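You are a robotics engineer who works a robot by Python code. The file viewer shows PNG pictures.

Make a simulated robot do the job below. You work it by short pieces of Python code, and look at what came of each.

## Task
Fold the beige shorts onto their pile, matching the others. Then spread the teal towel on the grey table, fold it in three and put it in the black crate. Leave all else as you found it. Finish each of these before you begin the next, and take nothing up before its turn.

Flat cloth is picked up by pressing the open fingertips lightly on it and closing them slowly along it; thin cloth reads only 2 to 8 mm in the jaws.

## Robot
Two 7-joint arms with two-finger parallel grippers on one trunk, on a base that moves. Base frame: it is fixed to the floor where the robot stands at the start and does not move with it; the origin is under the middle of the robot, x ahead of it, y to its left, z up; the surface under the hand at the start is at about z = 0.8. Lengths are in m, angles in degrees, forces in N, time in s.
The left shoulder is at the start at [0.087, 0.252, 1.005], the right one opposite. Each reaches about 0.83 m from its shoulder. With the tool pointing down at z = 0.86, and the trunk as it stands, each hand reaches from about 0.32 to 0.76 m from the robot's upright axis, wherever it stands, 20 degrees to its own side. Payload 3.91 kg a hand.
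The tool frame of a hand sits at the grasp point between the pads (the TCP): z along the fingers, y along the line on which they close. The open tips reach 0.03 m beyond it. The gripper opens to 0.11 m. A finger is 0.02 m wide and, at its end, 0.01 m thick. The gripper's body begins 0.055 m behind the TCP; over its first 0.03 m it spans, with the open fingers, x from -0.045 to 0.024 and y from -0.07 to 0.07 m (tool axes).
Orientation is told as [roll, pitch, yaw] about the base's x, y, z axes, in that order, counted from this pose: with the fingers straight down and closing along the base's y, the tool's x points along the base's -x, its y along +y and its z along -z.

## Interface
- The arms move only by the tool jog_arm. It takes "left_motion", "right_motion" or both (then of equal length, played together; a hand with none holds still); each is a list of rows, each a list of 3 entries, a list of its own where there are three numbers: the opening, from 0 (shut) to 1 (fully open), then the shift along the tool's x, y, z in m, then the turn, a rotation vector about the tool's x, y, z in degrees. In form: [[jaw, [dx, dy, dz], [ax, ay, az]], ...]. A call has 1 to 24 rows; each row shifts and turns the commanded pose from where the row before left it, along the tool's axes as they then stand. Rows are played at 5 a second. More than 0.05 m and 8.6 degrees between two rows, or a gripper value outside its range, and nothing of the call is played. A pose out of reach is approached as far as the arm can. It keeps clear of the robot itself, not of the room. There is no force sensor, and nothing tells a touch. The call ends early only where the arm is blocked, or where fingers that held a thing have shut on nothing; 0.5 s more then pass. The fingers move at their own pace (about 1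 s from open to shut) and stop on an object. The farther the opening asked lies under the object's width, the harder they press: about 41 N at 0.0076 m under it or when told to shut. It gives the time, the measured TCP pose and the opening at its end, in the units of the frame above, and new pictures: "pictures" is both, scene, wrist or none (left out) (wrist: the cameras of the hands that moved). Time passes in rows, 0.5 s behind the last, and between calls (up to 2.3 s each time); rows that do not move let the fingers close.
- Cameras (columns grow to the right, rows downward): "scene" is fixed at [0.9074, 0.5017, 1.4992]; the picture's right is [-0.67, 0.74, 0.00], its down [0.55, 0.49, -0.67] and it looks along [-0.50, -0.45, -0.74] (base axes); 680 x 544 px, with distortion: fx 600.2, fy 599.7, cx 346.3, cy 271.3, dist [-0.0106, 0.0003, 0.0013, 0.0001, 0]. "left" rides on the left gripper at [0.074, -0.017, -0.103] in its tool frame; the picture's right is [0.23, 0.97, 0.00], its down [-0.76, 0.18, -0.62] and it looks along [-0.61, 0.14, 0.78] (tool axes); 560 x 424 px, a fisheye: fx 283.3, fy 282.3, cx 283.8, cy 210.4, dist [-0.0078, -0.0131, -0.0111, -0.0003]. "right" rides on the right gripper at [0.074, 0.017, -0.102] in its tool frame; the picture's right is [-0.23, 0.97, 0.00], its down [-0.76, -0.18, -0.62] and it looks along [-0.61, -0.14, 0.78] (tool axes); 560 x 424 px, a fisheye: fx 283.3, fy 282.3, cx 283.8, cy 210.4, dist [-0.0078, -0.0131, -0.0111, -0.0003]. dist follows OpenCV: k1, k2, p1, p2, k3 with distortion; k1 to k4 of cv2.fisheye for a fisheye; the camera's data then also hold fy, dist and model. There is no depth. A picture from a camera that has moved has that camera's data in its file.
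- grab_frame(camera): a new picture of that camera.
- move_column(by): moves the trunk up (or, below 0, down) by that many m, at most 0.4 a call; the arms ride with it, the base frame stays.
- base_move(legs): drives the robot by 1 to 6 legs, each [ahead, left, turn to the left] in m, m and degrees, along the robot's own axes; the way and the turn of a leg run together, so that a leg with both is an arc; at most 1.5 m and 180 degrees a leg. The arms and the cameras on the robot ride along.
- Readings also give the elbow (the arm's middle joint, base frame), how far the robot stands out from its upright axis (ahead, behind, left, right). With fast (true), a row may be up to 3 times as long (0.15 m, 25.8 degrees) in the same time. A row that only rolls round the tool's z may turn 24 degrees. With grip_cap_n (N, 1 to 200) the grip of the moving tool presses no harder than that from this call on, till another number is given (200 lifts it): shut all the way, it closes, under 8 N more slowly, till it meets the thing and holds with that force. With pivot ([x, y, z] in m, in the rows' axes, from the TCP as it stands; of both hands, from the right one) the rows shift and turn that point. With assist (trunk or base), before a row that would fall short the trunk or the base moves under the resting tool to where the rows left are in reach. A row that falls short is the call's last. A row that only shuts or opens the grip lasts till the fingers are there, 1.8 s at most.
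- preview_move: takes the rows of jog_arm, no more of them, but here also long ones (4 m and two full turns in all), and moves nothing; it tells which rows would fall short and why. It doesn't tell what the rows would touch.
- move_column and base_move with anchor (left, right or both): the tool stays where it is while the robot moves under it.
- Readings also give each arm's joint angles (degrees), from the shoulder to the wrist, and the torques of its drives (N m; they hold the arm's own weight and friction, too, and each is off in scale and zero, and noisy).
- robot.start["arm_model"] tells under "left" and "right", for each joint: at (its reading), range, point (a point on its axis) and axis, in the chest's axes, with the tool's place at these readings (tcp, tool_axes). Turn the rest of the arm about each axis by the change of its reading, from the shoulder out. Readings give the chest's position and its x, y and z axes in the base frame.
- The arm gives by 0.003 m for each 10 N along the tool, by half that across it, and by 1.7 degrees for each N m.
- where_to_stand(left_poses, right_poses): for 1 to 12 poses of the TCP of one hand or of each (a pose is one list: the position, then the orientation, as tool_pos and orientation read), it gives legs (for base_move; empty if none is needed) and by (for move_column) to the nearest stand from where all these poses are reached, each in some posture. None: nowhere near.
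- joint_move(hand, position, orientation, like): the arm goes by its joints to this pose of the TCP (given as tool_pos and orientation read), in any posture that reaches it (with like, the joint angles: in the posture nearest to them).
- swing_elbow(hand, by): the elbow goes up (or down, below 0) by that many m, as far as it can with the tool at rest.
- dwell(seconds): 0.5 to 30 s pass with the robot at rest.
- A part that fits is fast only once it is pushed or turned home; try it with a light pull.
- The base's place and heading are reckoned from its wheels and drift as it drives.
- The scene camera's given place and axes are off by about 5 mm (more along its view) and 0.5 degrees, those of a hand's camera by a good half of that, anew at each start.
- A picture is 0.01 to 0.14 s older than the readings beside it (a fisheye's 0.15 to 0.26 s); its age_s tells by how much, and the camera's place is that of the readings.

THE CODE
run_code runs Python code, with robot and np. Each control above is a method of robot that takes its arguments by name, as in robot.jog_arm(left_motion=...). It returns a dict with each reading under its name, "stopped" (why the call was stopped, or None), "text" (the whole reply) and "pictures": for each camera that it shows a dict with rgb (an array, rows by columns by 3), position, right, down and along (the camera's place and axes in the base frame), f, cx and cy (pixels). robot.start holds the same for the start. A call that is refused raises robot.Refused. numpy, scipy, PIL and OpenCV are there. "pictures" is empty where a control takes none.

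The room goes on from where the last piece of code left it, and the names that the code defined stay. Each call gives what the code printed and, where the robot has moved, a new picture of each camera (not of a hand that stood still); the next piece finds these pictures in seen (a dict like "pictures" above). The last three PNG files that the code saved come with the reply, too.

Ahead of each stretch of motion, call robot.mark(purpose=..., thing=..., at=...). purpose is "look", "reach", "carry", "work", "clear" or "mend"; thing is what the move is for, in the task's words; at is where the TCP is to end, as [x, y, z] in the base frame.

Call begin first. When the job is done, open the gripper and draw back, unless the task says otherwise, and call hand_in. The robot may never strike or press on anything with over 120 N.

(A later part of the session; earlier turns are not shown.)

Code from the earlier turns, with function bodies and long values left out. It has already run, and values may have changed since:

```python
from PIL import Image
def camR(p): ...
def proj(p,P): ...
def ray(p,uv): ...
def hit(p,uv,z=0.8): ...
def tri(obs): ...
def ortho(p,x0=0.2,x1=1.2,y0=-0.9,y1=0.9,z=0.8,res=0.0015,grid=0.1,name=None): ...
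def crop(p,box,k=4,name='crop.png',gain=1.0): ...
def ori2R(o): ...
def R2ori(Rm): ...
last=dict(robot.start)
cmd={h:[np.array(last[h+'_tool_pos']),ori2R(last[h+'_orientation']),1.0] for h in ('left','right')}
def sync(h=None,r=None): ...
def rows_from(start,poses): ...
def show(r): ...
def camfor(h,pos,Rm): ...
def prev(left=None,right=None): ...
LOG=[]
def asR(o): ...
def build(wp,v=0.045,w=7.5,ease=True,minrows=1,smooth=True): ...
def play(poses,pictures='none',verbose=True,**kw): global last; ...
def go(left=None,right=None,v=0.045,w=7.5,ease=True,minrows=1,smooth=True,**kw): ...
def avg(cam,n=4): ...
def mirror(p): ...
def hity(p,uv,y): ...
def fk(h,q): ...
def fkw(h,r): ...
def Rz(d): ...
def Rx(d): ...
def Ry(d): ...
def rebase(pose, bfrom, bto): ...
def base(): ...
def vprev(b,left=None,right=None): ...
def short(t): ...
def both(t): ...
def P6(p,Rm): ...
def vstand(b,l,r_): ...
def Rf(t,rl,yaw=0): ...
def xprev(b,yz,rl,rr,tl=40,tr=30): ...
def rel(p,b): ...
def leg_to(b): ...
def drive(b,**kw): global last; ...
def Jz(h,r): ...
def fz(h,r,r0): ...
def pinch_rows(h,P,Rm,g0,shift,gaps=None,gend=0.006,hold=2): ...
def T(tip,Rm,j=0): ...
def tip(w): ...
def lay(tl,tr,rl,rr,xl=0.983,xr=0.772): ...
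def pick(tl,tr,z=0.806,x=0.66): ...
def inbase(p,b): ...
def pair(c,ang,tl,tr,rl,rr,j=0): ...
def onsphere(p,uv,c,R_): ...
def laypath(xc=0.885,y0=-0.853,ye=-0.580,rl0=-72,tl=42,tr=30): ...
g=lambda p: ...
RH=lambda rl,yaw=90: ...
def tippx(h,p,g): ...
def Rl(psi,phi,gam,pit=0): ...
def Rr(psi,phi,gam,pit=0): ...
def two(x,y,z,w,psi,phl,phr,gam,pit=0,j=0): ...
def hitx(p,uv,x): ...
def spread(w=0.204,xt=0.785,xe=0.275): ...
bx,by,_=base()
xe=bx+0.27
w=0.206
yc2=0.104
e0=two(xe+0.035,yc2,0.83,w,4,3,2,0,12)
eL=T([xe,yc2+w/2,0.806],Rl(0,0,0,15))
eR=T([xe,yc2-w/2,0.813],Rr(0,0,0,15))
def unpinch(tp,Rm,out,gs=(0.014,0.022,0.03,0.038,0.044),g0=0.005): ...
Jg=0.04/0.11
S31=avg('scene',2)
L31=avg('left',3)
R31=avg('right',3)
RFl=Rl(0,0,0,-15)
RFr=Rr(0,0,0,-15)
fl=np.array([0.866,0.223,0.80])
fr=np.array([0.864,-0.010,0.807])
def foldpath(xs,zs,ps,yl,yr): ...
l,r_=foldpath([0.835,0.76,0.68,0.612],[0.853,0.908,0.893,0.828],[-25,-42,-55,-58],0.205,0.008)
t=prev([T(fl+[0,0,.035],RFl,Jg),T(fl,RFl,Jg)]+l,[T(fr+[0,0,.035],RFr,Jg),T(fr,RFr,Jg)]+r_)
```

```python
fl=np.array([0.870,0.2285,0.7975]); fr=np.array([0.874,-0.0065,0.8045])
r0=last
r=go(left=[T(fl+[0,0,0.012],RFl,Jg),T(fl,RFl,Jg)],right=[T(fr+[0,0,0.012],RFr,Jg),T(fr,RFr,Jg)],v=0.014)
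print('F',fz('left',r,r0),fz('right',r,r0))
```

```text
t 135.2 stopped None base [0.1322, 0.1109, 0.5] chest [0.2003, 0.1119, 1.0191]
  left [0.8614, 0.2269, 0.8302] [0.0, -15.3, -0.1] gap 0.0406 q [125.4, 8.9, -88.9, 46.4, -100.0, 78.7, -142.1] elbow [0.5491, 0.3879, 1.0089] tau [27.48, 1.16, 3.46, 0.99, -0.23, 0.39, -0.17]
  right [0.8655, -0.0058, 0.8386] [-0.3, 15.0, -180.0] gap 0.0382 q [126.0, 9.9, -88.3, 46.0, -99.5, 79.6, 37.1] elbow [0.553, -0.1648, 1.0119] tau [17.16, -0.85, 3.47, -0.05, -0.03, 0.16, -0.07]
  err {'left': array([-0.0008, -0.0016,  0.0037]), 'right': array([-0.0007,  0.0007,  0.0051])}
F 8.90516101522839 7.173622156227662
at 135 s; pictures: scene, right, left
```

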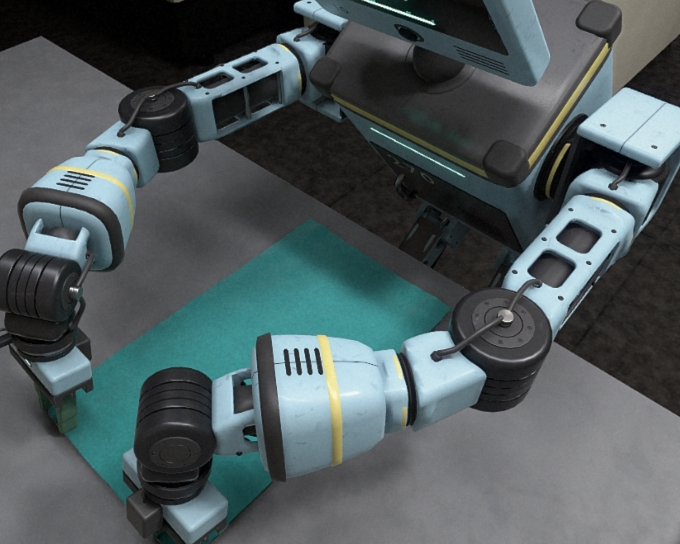

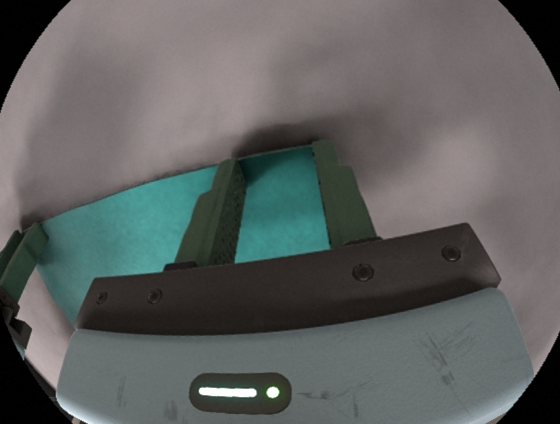

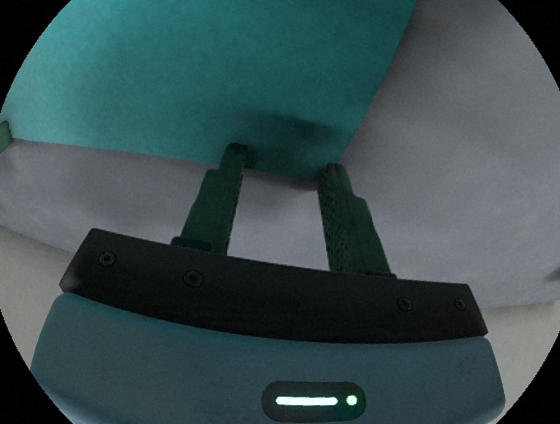

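```python
robot.mark(purpose='work',thing='teal towel, fold the far third in',at=[0.587,0.21,0.845])
G=[0.035,0.031,0.027,0.022,0.018,0.013]
r=play(dict(left=pinch_rows('left',T(fl+[0,-0.001,0.0005],RFl)[0],RFl,0.040,[0,-1,0],gaps=G,gend=0.005),right=pinch_rows('right',T(fr,RFr)[0],RFr,0.039,[0,1,0],gaps=G,gend=0.005)))
```

```text
t 137.2 stopped None base [0.1322, 0.1108, 0.5] chest [0.2002, 0.1119, 1.0191]
  left [0.8612, 0.2094, 0.8307] [0.0, -15.3, -0.2] gap 0.0051 q [125.4, 6.1, -88.9, 43.8, -100.0, 78.7, -142.0] elbow [0.55, 0.3721, 1.0092] tau [28.07, -0.45, 3.44, 1.07, 0.22, 0.16, -0.04]
  right [0.8654, 0.0097, 0.8384] [0.0, 15.1, 179.9] gap 0.0049 q [126.1, 7.4, -88.4, 43.9, -99.8, 79.7, 37.7] elbow [0.554, -0.1511, 1.012] tau [17.53, -2.24, 4.03, 0.15, 0.2, -0.23, -0.05]
  err {'left': array([-0.001 , -0.0006,  0.0037]), 'right': array([-0.0008, -0.0008,  0.0049])}
at 137 s; pictures: scene, right, left
```

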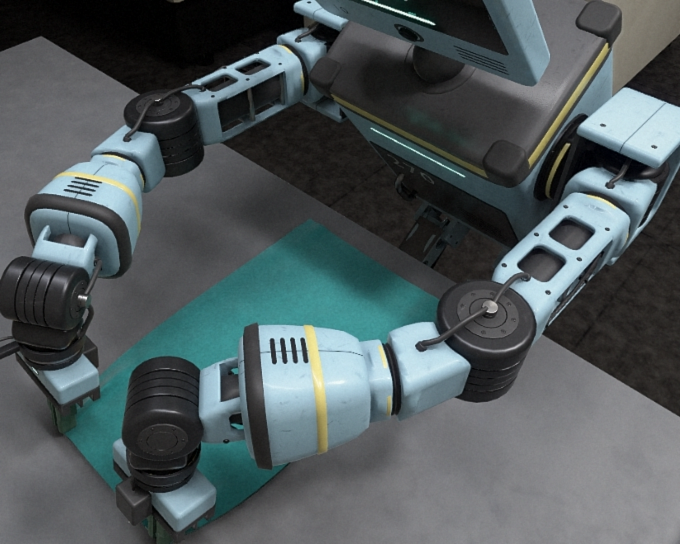

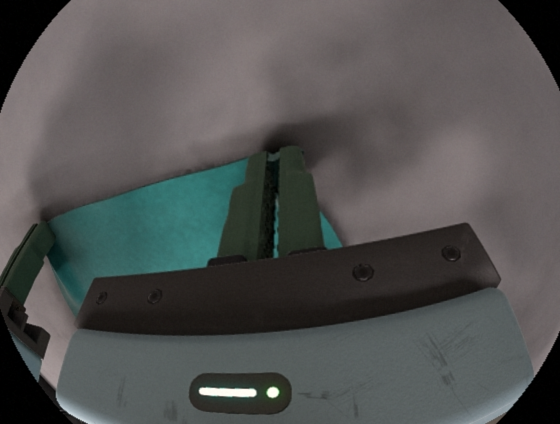

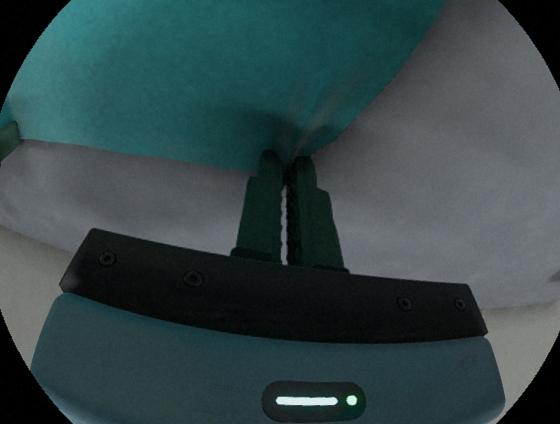

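```python
def foldpath(xs,zs,ps,yls,w):
    return [T([x,y,z],Rl(0,0,0,p)) for x,z,p,y in zip(xs,zs,ps,yls)],[T([x+0.003,y-w,z+0.007],Rr(0,0,0,p)) for x,z,p,y in zip(xs,zs,ps,yls)]
l,r_=foldpath([0.84,0.765,0.685,0.618],[0.853,0.908,0.893,0.832],[-27,-45,-58,-60],[0.2095,0.209,0.208,0.207],0.1995)
t=prev(l,r_); print(t)
if 'every row' in t:
    r=go(left=l,right=r_,v=0.025,w=6)
    S33=avg('scene',2); L33=avg('left',2); R33=avg('right',2)
    ortho(S33,0.3,0.85,-0.15,0.35,z=0.808,res=0.0007,grid=0.05,name='o1.png');
    ortho(R33,0.45,0.85,-0.15,0.35,z=0.815,res=0.0007,grid=0.05,name='o3.png');
```

```text
every row is in reach
t 140.6 stopped None base [0.1322, 0.1109, 0.5] chest [0.2019, 0.1121, 1.0165]
  left [0.5919, 0.2061, 0.8467] [-0.1, -60.0, 0.3] gap 0.0048 q [135.8, 24.0, -113.8, 141.0, -151.7, 101.2, -59.3] elbow [0.528, 0.4769, 1.049] tau [21.59, 1.06, 5.62, 0.72, -0.77, 0.45, -0.14]
  right [0.5948, 0.008, 0.8545] [0.0, 59.9, 180.0] gap 0.0048 q [133.8, 28.5, -110.8, 142.6, -152.6, 101.9, 116.6] elbow [0.5249, -0.272, 1.0391] tau [14.13, -0.83, 6.35, 0.72, -0.8, 0.5, -0.09]
  err {'left': array([-0.0001, -0.0009, -0.0003]), 'right': array([-0.0002,  0.0005,  0.0005])}
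at 141 s; pictures: scene, right, left, o1.png, o3.png
```

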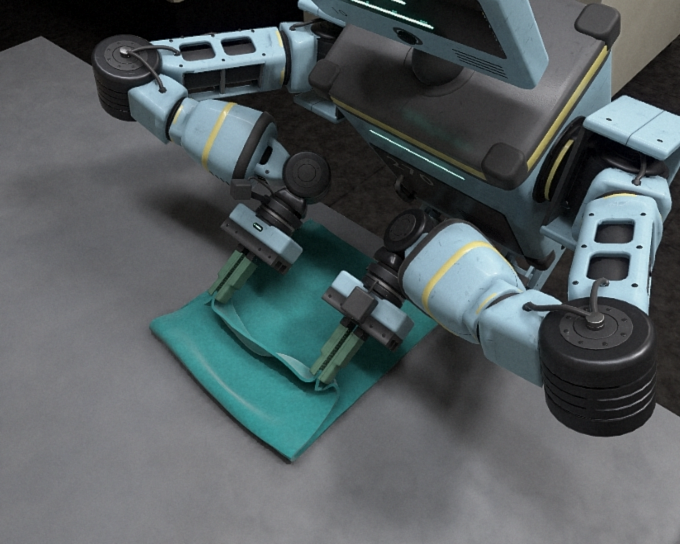

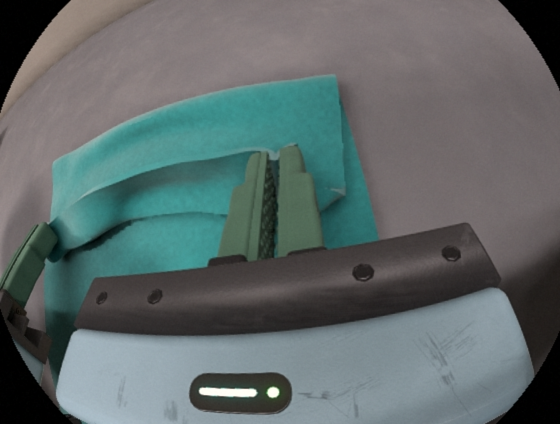

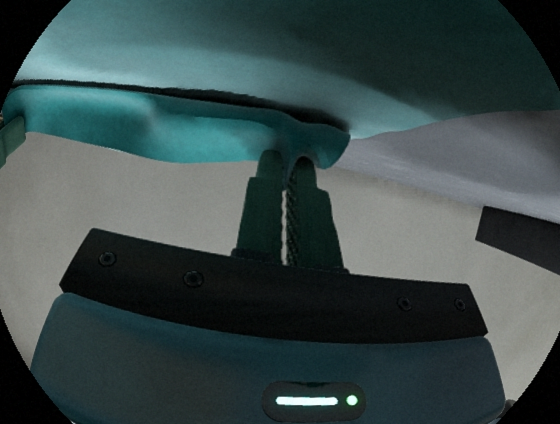

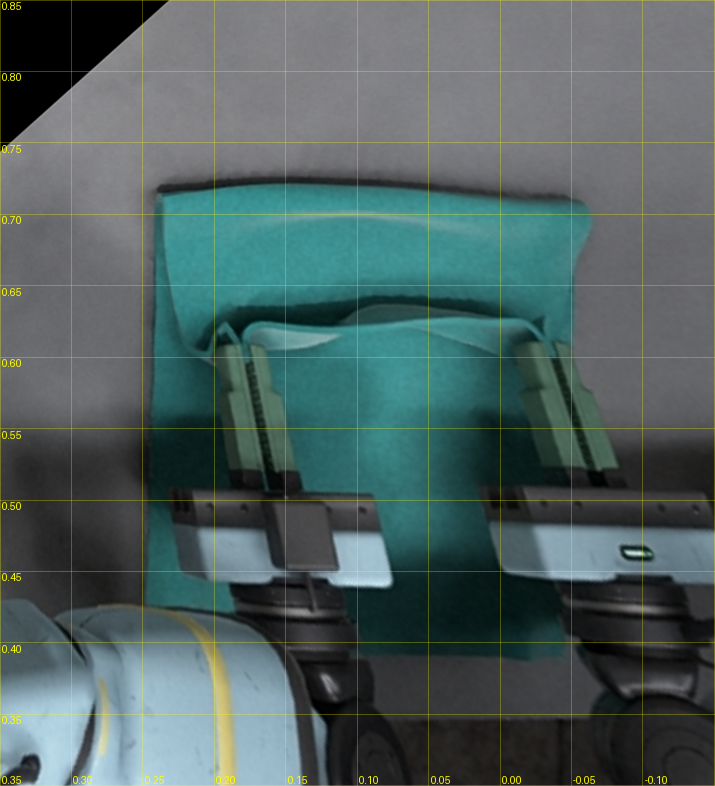

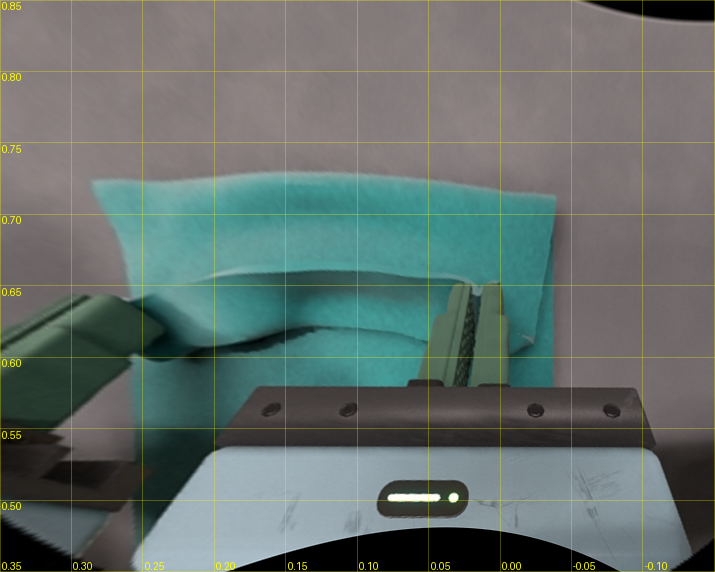

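```python
def both_at(x,z,p,yl,w,j): return T([x,yl,z],Rl(0,0,0,p),j),T([x+0.003,yl-w,z+0.007],Rr(0,0,0,p),j)
s1=both_at(0.616,0.846,-60,0.207,0.1995,0); s2=both_at(0.614,0.847,-60,0.2195,0.2245,0.03/0.11)
s3=both_at(0.57,0.856,-45,0.222,0.23,0.033/0.11); s4=both_at(0.50,0.885,-12,0.223,0.232,Jg)
t=prev([s[0] for s in (s1,s2,s3,s4)],[s[1] for s in (s1,s2,s3,s4)]); print(t)
if 'every row' in t:
    robot.mark(purpose='clear',thing='teal towel, first third',at=list(s4[0][0]))
    P={'left':[s1[0],s1[0],s2[0],s2[0]],'right':[s1[1],s1[1],s2[1],s2[1]]}
    play(P,verbose=False)
    r=go(left=[s3[0],s4[0]],right=[s3[1],s4[1]],v=0.025)
    S34=avg('scene',2); L34=avg('left',2); R34=avg('right',2)
    ortho(S34,0.3,0.85,-0.15,0.35,z=0.808,res=0.0007,grid=0.05,name='o1.png');
```

```text
left hand would fall short: row 3, 4 (row 3: joint 4 at its end (1 is at the shoulder); short by 0.039 m and 14.0 degrees; another posture of the arm reaches the last pose; with assist the robot looks for a place from which the rows are in reach)
right hand would fall short: row 2, 3, 4 (row 2: joint 4 at its end (1 is at the shoulder); short by 0.008 m and 0.0 degrees; another posture of the arm reaches the last pose; with assist the robot looks for a place from which the rows are in reach)
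at 141 s; pictures: scene
```

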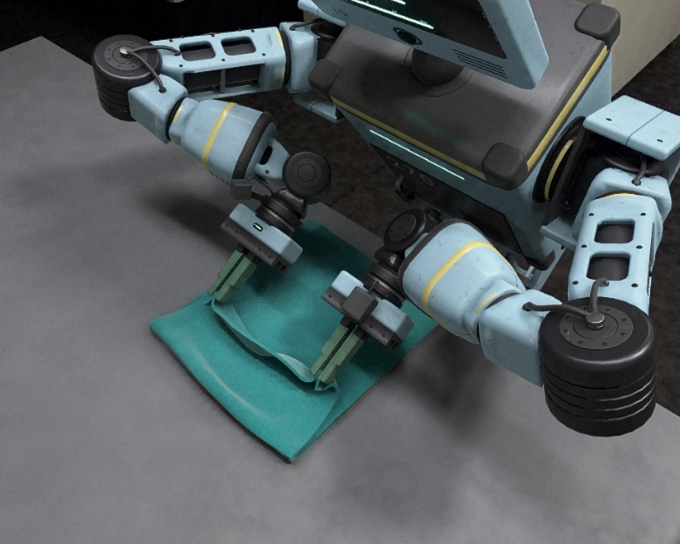

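```python
s1=both_at(0.616,0.846,-57,0.207,0.1995,0); s2=both_at(0.614,0.847,-53,0.2195,0.2245,0.03/0.11)
s3=both_at(0.57,0.848,-28,0.222,0.23,0.033/0.11); s4=both_at(0.50,0.875,0,0.223,0.232,Jg)
t=prev([s[0] for s in (s1,s2,s3,s4)],[s[1] for s in (s1,s2,s3,s4)]); print(t)
if 'every row' in t:
    robot.mark(purpose='clear',thing='teal towel, first third',at=list(s4[0][0]))
    P={'left':[s1[0],s1[0],s2[0],s2[0]],'right':[s1[1],s1[1],s2[1],s2[1]]}
    play(P,verbose=False)
    r=go(left=[s3[0],s4[0]],right=[s3[1],s4[1]],v=0.025)
    S34=avg('scene',2); L34=avg('left',2); R34=avg('right',2)
    ortho(S34,0.3,0.85,-0.15,0.35,z=0.808,res=0.0007,grid=0.05,name='o1.png');
```

```text
every row is in reach
t 144.3 stopped None base [0.1322, 0.1108, 0.5] chest [0.2017, 0.1119, 1.017]
  left [0.4991, 0.2219, 0.9051] [0.0, -0.2, 0.0] gap 0.0387 q [144.8, 34.6, -91.7, 129.5, -72.0, 87.1, -86.3] elbow [0.49, 0.5308, 1.101] tau [20.89, -0.71, 5.43, -1.45, -0.2, 0.18, -0.13]
  right [0.5019, -0.0087, 0.9122] [-0.1, -0.1, 180.0] gap 0.0387 q [144.2, 37.6, -89.9, 130.0, -71.1, 89.2, 92.7] elbow [0.4879, -0.3169, 1.096] tau [13.53, -1.3, 6.72, -2.07, -0.14, 0.01, 0.06]
  err {'left': array([-0.0009, -0.0011,  0.0001]), 'right': array([-0.0011,  0.0003,  0.0002])}
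at 144 s; pictures: scene, right, left, o1.png
```

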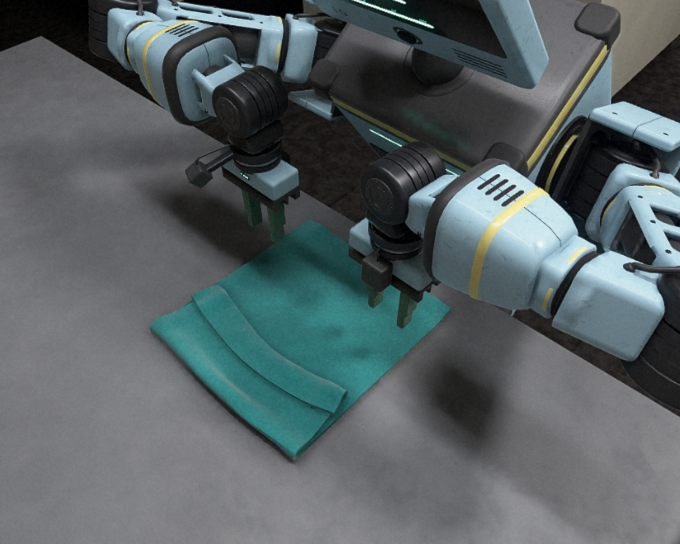

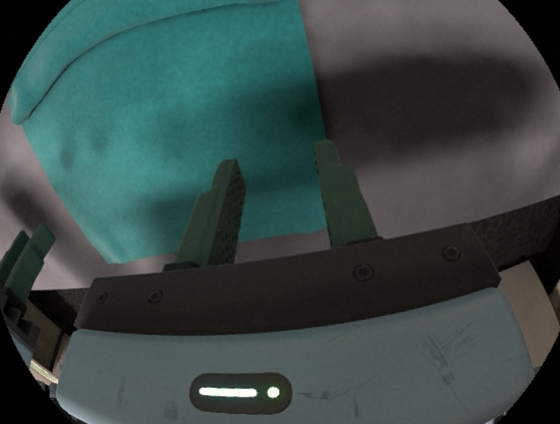

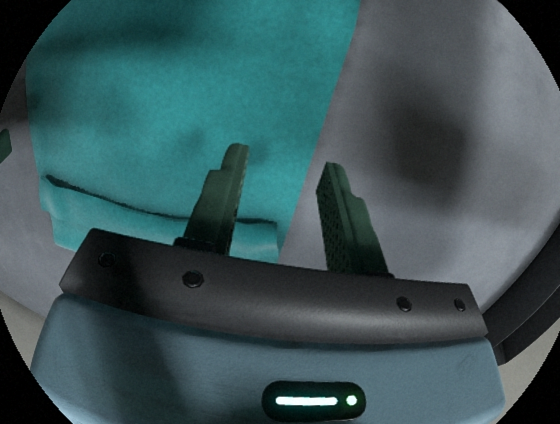

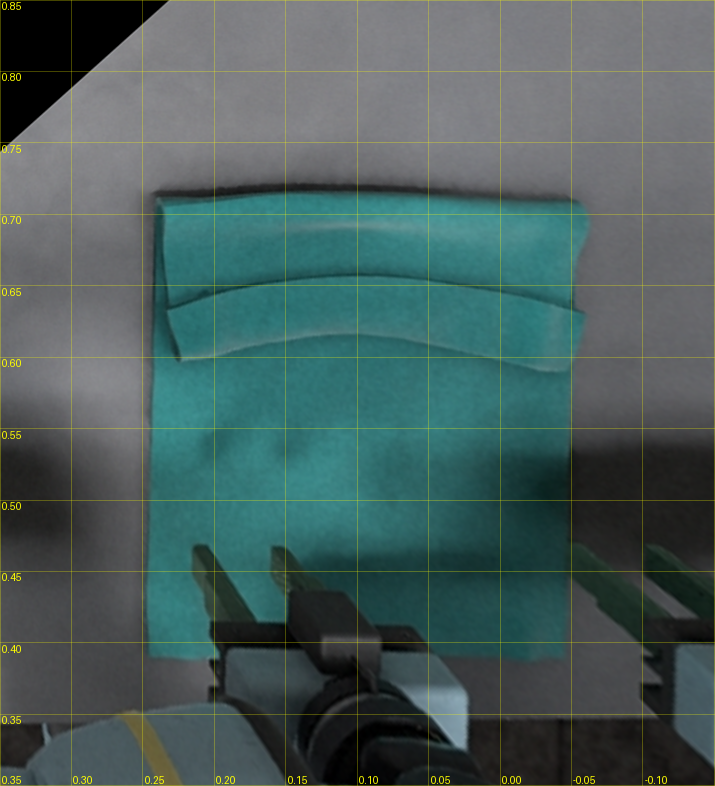

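```python
Js=0.06/0.11; yl,yr=0.192,0.022
VL,VR=Rl(0,0,0,0),Rr(0,0,0,0)
sl=np.array([0.676,yl,0.8003]); sr=np.array([0.676,yr,0.8078])
lw=[T(sl+[-0.03,0.005,0.06],VL,Js),T(sl+[0,0,0.018],VL,Js),T(sl,VL,Js)]; rw=[T(sr+[-0.03,-0.005,0.06],VR,Js),T(sr+[0,0,0.018],VR,Js),T(sr,VR,Js)]
t=prev(lw+[T(sl+[-0.14,0,0.005],VL,Js)],rw+[T(sr+[-0.14,0,0.005],VR,Js)]); print(t)
if 'every row' in t:
    robot.mark(purpose='mend',thing='teal towel, turned-back edge of the first third',at=[0.54,yl,0.836])
    go(left=lw[:2],right=rw[:2],v=0.04,verbose=False); r0=last
    r=go(left=lw[2:],right=rw[2:],v=0.008)
    print('F',fz('left',r,r0),fz('right',r,r0))
    L35=avg('left',2); R35=avg('right',2)
```

```text
every row is in reach
t 147.4 stopped None base [0.1322, 0.1109, 0.5] chest [0.2009, 0.1121, 1.0193]
  left [0.6758, 0.1911, 0.8324] [0.1, -0.2, -0.2] gap 0.0598 q [133.7, 21.8, -98.9, 91.0, -82.5, 84.2, -112.4] elbow [0.5321, 0.463, 1.05] tau [25.51, -0.2, 4.96, -0.33, -0.07, 0.15, -0.17]
  right [0.6754, 0.022, 0.8407] [-0.1, -0.1, 180.0] gap 0.0598 q [132.5, 25.0, -95.8, 92.9, -83.6, 86.8, 67.8] elbow [0.533, -0.2509, 1.0442] tau [15.59, -1.53, 6.3, -0.48, 0.04, 0.03, 0.01]
  err {'left': array([-0.0002, -0.0009,  0.0021]), 'right': array([-0.0006,  0.    ,  0.0029])}
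F 6.318486489218237 6.3335512190463366
at 147 s; pictures: scene, right, left
```

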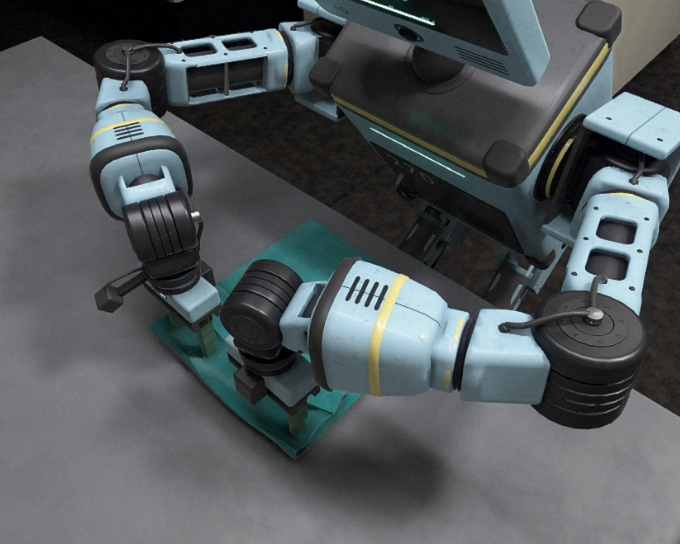

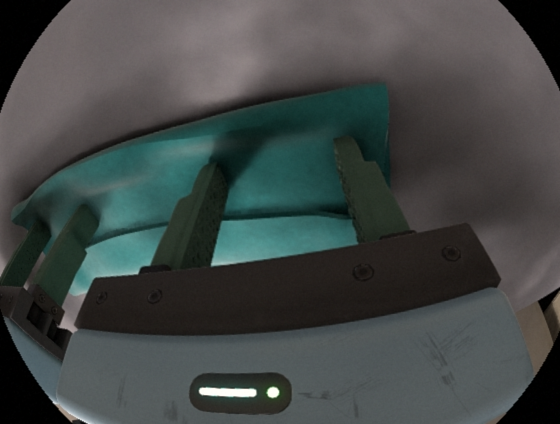

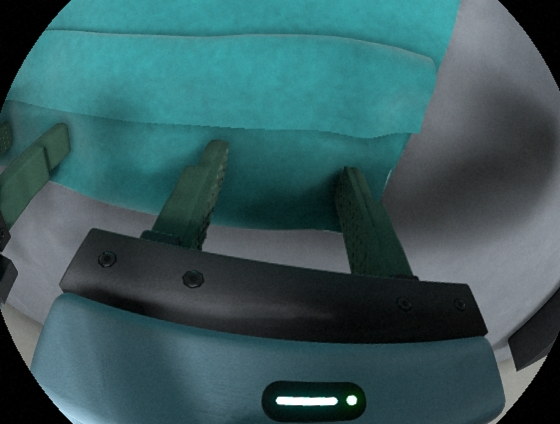

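```python
print({h:(tip(cmd[h]),cmd[h][2]) for h in cmd})
print(last['text'])
```

```text
{'left': (array([0.676 , 0.192 , 0.8003]), np.float64(0.5454545454545454)), 'right': (array([0.676 , 0.022 , 0.8078]), np.float64(0.5454545454545454))}
clock: 147.4
left_tool_pos: [0.6758, 0.1911, 0.8324]
left_orientation: [0.1, -0.2, -0.2]
left_finger_gap: 0.0598
left_joint angles: [133.7, 21.8, -98.9, 91.0, -82.5, 84.2, -112.4]
left_joint torques: [25.51, -0.2, 4.96, -0.33, -0.07, 0.15, -0.17]
left_elbow: [0.5321, 0.463, 1.05]
right_tool_pos: [0.6754, 0.022, 0.8407]
right_orientation: [-0.1, -0.1, 180.0]
right_finger_gap: 0.0598
right_joint angles: [132.5, 25.0, -95.8, 92.9, -83.6, 86.8, 67.8]
right_joint torques: [15.59, -1.53, 6.3, -0.48, 0.04, 0.03, 0.01]
right_elbow: [0.533, -0.2509, 1.0442]
left joints allow a turn about the tool's z of: [60.0, -290.0]
right joints allow a turn about the tool's z of: [100.0, -240.0]
trunk travel left (down, up): [-0.265, 0.249]
robot x, y, heading: [0.1322, 0.1109, 0.5]
stands out: [0.64, 0.32, 0.42, 0.43]
chest position: [0.2009, 0.1121, 1.0193]
chest axes: [[0.8163, 0.006, -0.5776], [-0.0073, 1.0, 0.0], [0.5776, 0.0042, 0.8163]]
at 147 s; pictures: none, as the robot has not moved
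```

```python
ps=avg('scene',4); pl=avg('left',3); pr=avg('right',3)
Image.fromarray(ps['rgb']).save('s.png')
Image.fromarray(np.hstack([pl['rgb'],pr['rgb']])).save('w.png')
ortho(ps,0.3,0.95,-0.15,0.4,z=0.805,res=0.0008,grid=0.05,name='o.png')
```

```text
at 147 s; pictures: s.png, w.png, o.png
```

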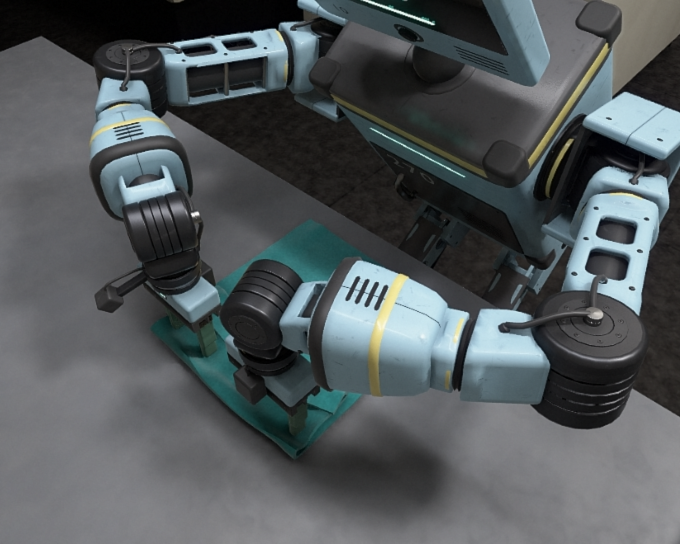

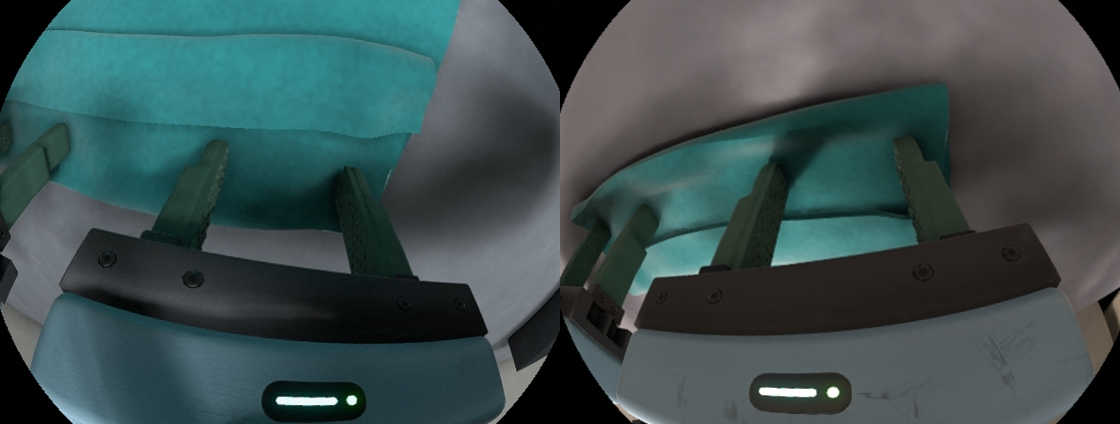

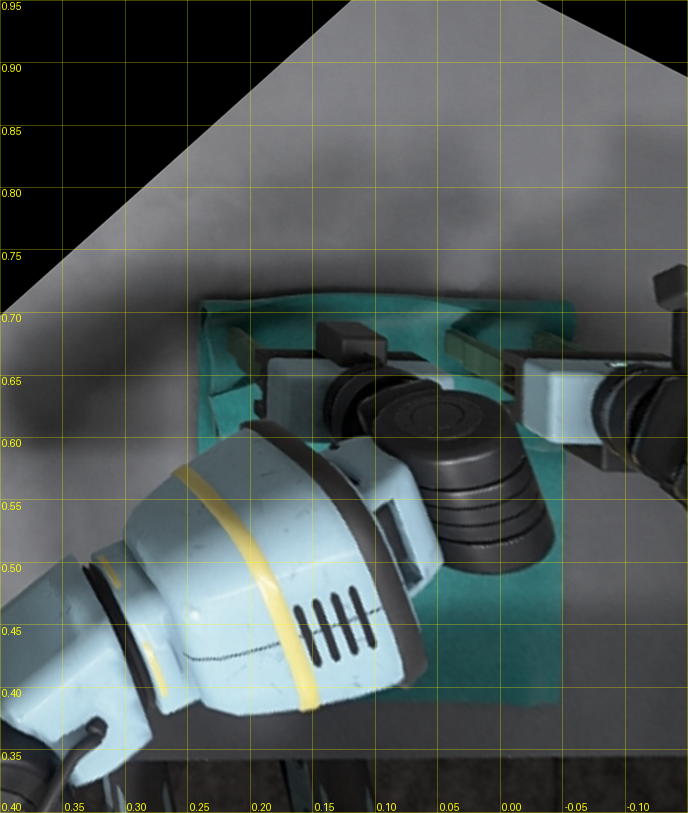

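```python
robot.mark(purpose='mend',thing='teal towel: brush the turned-back edge flat',at=[0.54,0.192,0.84])
zl,zr=0.8044,0.8127
r=go(left=[T([0.675,0.192,zl],VL,Js),T([0.635,0.192,zl],VL,Js)],right=[T([0.675,0.022,zr],VR,Js),T([0.635,0.022,zr],VR,Js)],v=0.012,smooth=False)
ps=avg('scene',2); pl=avg('left',2); pr=avg('right',2)
Image.fromarray(np.hstack([pl['rgb'],pr['rgb']])).save('w.png')
crop(ps,(130,200,400,480),3,'c.png',1.3)
```

```text
t 148.9 stopped None base [0.1322, 0.1109, 0.5] chest [0.2015, 0.1121, 1.0181]
  left [0.6345, 0.1912, 0.834] [0.1, -0.1, -0.2] gap 0.0598 q [135.6, 24.6, -99.7, 101.2, -82.0, 83.1, -105.3] elbow [0.526, 0.4781, 1.0571] tau [26.38, 0.07, 6.15, -0.01, 0.06, 0.26, -0.17]
  right [0.6347, 0.022, 0.8429] [0.0, -0.1, 179.9] gap 0.0598 q [134.4, 27.7, -96.7, 102.9, -82.7, 85.8, 74.9] elbow [0.5259, -0.2659, 1.0518] tau [17.31, -1.27, 7.8, -1.18, 0.08, 0.17, -0.06]
  err {'left': array([-0.0005, -0.0008, -0.0004]), 'right': array([-0.0003,  0.    ,  0.0002])}
at 149 s; pictures: scene, right, left, w.png, c.png
```

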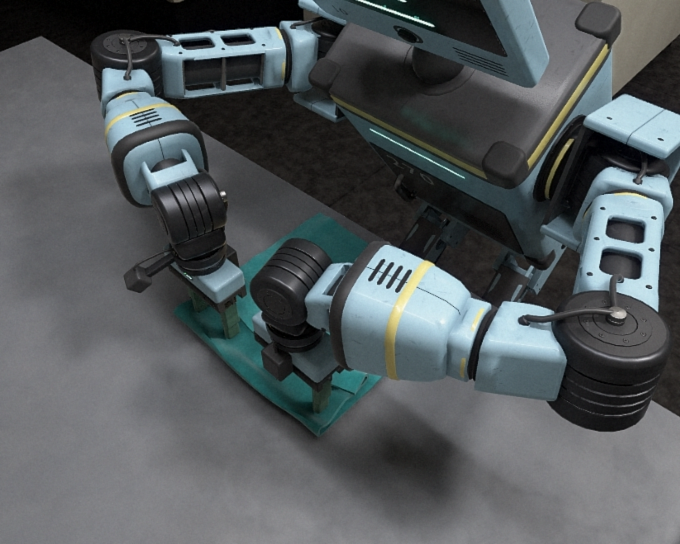

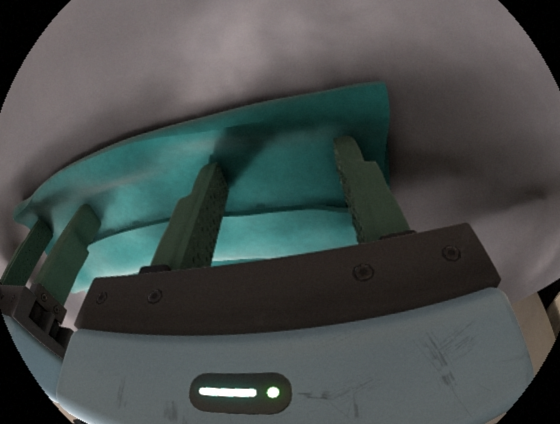

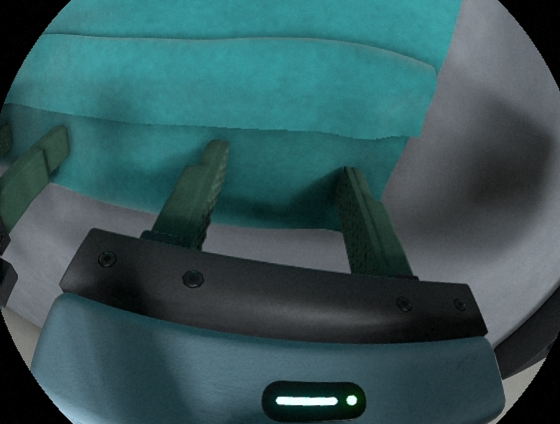

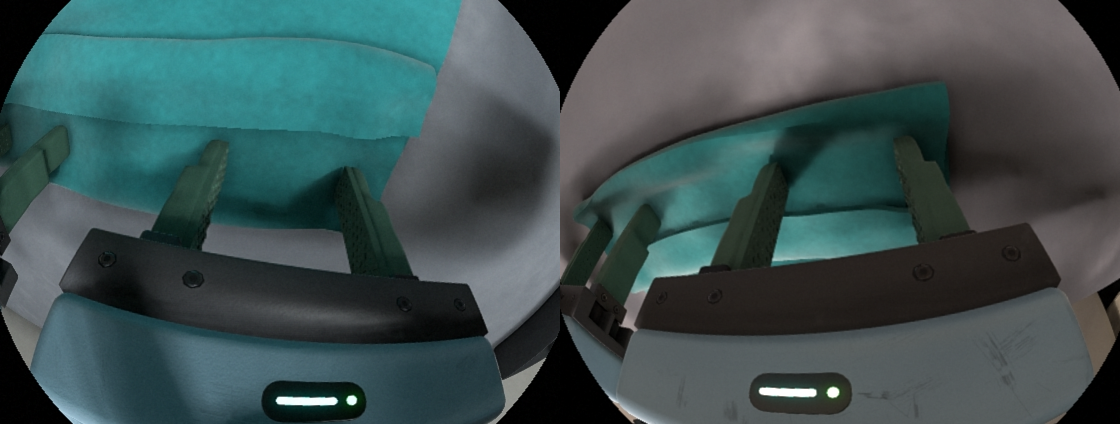

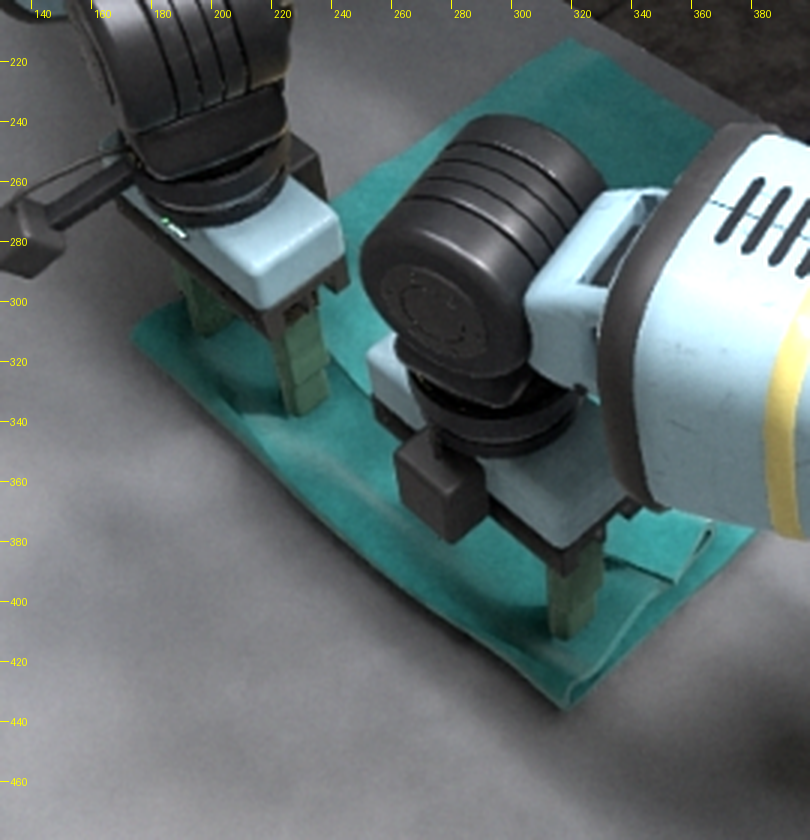

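```python
ps=avg('scene',4); pl=avg('left',3); pr=avg('right',3)
ortho(ps,0.28,0.8,-0.15,0.35,z=0.803,res=0.0006,grid=0.05,name='o.png')
crop(pl,(0,0,560,300),2,'cl.png',1.3)
crop(pr,(0,40,560,340),2,'cr.png',1.5)
print(last['text'])
print([ (r['clock'],np.round(r['left_tool_pos'],4),np.round(r['right_tool_pos'],4)) for r in LOG[-6:]])
```

```text
clock: 148.9
left_tool_pos: [0.6345, 0.1912, 0.834]
left_orientation: [0.1, -0.1, -0.2]
left_finger_gap: 0.0598
left_joint angles: [135.6, 24.6, -99.7, 101.2, -82.0, 83.1, -105.3]
left_joint torques: [26.38, 0.07, 6.15, -0.01, 0.06, 0.26, -0.17]
left_elbow: [0.526, 0.4781, 1.0571]
right_tool_pos: [0.6347, 0.022, 0.8429]
right_orientation: [0.0, -0.1, 179.9]
right_finger_gap: 0.0598
right_joint angles: [134.4, 27.7, -96.7, 102.9, -82.7, 85.8, 74.9]
right_joint torques: [17.31, -1.27, 7.8, -1.18, 0.08, 0.17, -0.06]
right_elbow: [0.5259, -0.2659, 1.0518]
left joints allow a turn about the tool's z of: [60.0, -300.0]
right joints allow a turn about the tool's z of: [100.0, -240.0]
trunk travel left (down, up): [-0.265, 0.249]
robot x, y, heading: [0.1322, 0.1109, 0.5]
stands out: [0.6, 0.32, 0.43, 0.44]
chest position: [0.2015, 0.1121, 1.0181]
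chest axes: [[0.8153, 0.0059, -0.579], [-0.0073, 1.0, 0.0], [0.5789, 0.0042, 0.8154]]
[(140.6, array([0.5919, 0.2061, 0.8467]), array([0.5948, 0.008 , 0.8545])), (142.0, array([0.5899, 0.2186, 0.8641]), array([ 0.5922, -0.0042,  0.8717])), (144.3, array([0.4991, 0.2219, 0.9051]), array([ 0.5019, -0.0087,  0.9122])), (146.3, array([0.6759, 0.191 , 0.8475]), array([0.6764, 0.022 , 0.8555])), (147.4, array([0.6758, 0.1911, 0.8324]), array([0.6754, 0.022 , 0.8407])), (148.9, array([0.6345, 0.1912, 0.834 ]), array([0.6347, 0.022 , 0.8429]))]
at 149 s; pictures: o.png, cl.png, cr.png
```

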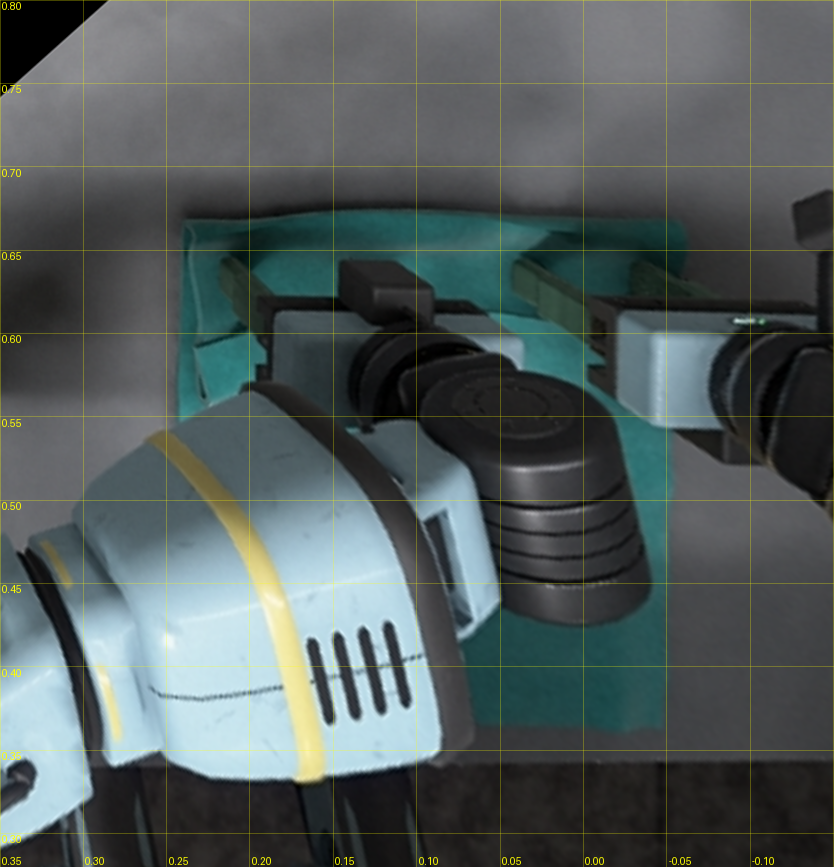

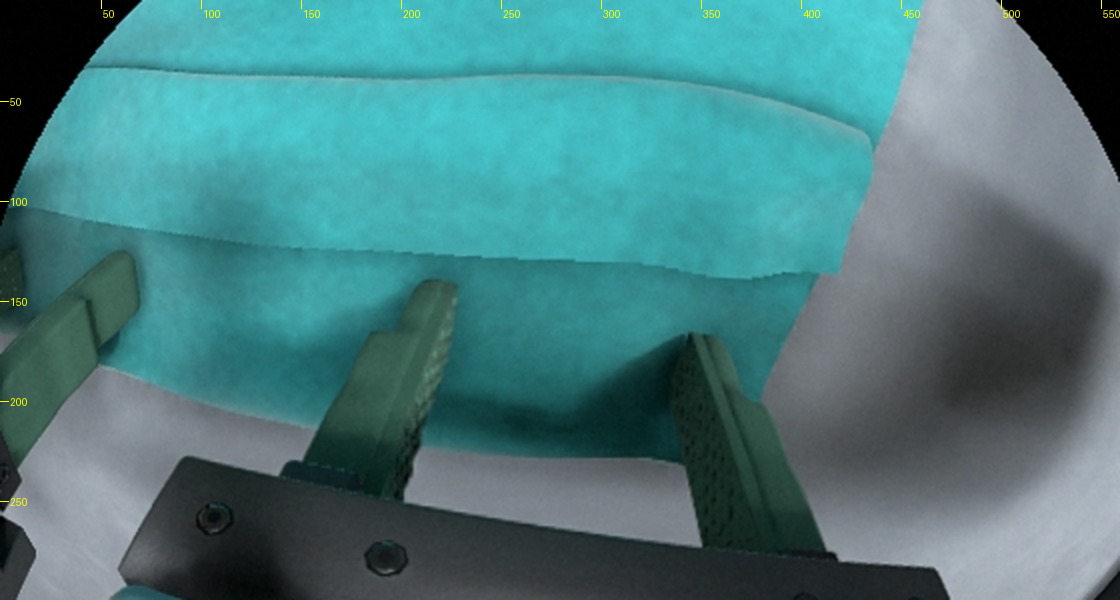

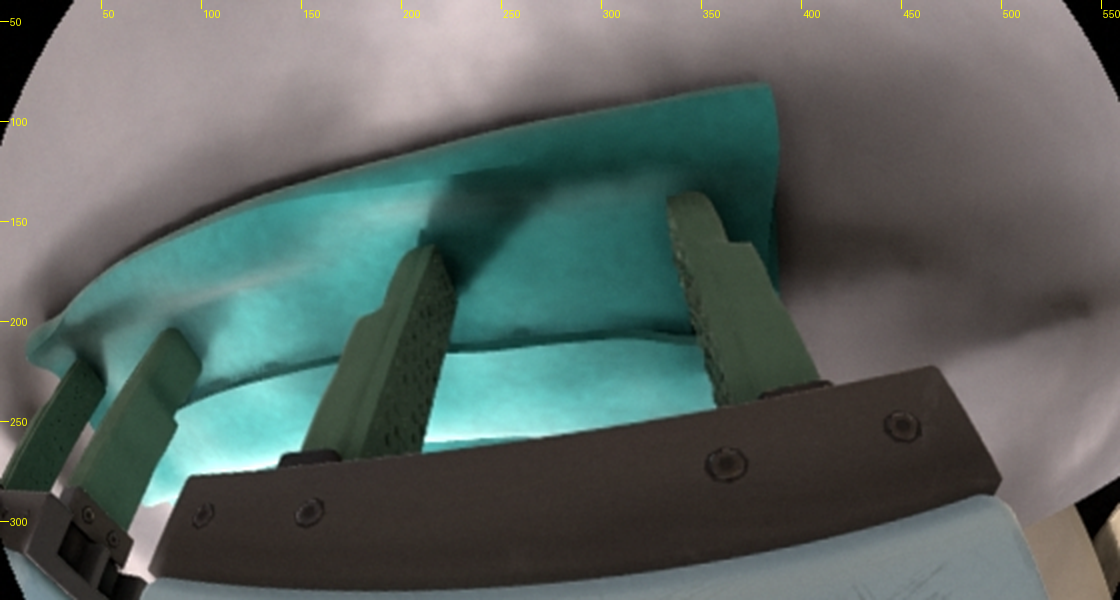

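```python
L=[T([0.715,0.192,zl-0.0005],VL,Js)]; Rr_=[T([0.715,0.022,zr-0.0008],VR,Js)]
print(both(prev(L,Rr_)))
robot.mark(purpose='mend',thing='teal towel: draw it back straight',at=[0.715,0.192,0.834])
r=go(left=[T([0.642,0.192,zl-0.0005],VL,Js)]+L+[T([0.716,0.192,zl+0.0034],VL,Js)],right=[T([0.642,0.022,zr-0.0008],VR,Js)]+Rr_+[T([0.716,0.022,zr+0.0028],VR,Js)],v=0.014,smooth=False)
ps=avg('scene',3); pl=avg('left',3); pr=avg('right',3)
ortho(ps,0.3,0.82,-0.15,0.35,z=0.803,res=0.0006,grid=0.05,name='o.png')
crop(pl,(0,0,560,300),2,'cl.png',1.3)
crop(pr,(0,40,560,340),2,'cr.png',1.5)
```

```text
ok
t 150.9 stopped None base [0.1322, 0.1109, 0.5] chest [0.2016, 0.1121, 1.0181]
  left [0.715, 0.191, 0.8369] [0.1, 0.0, -0.2] gap 0.0598 q [133.3, 18.3, -98.5, 80.2, -81.6, 85.5, -119.7] elbow [0.5381, 0.4428, 1.047] tau [30.68, 0.64, 6.12, 0.13, -0.11, 0.11, -0.16]
  right [0.7155, 0.0219, 0.8453] [-0.1, -0.1, 179.9] gap 0.0598 q [132.6, 21.4, -96.0, 82.1, -82.7, 87.6, 60.7] elbow [0.5391, -0.2308, 1.0442] tau [19.55, -1.07, 7.62, -0.77, -0.12, 0.01, 0.06]
  err {'left': array([-0.001 , -0.001 , -0.0009]), 'right': array([-0.0005, -0.0001, -0.0002])}
at 151 s; pictures: scene, right, left, o.png, cl.png, cr.png
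```

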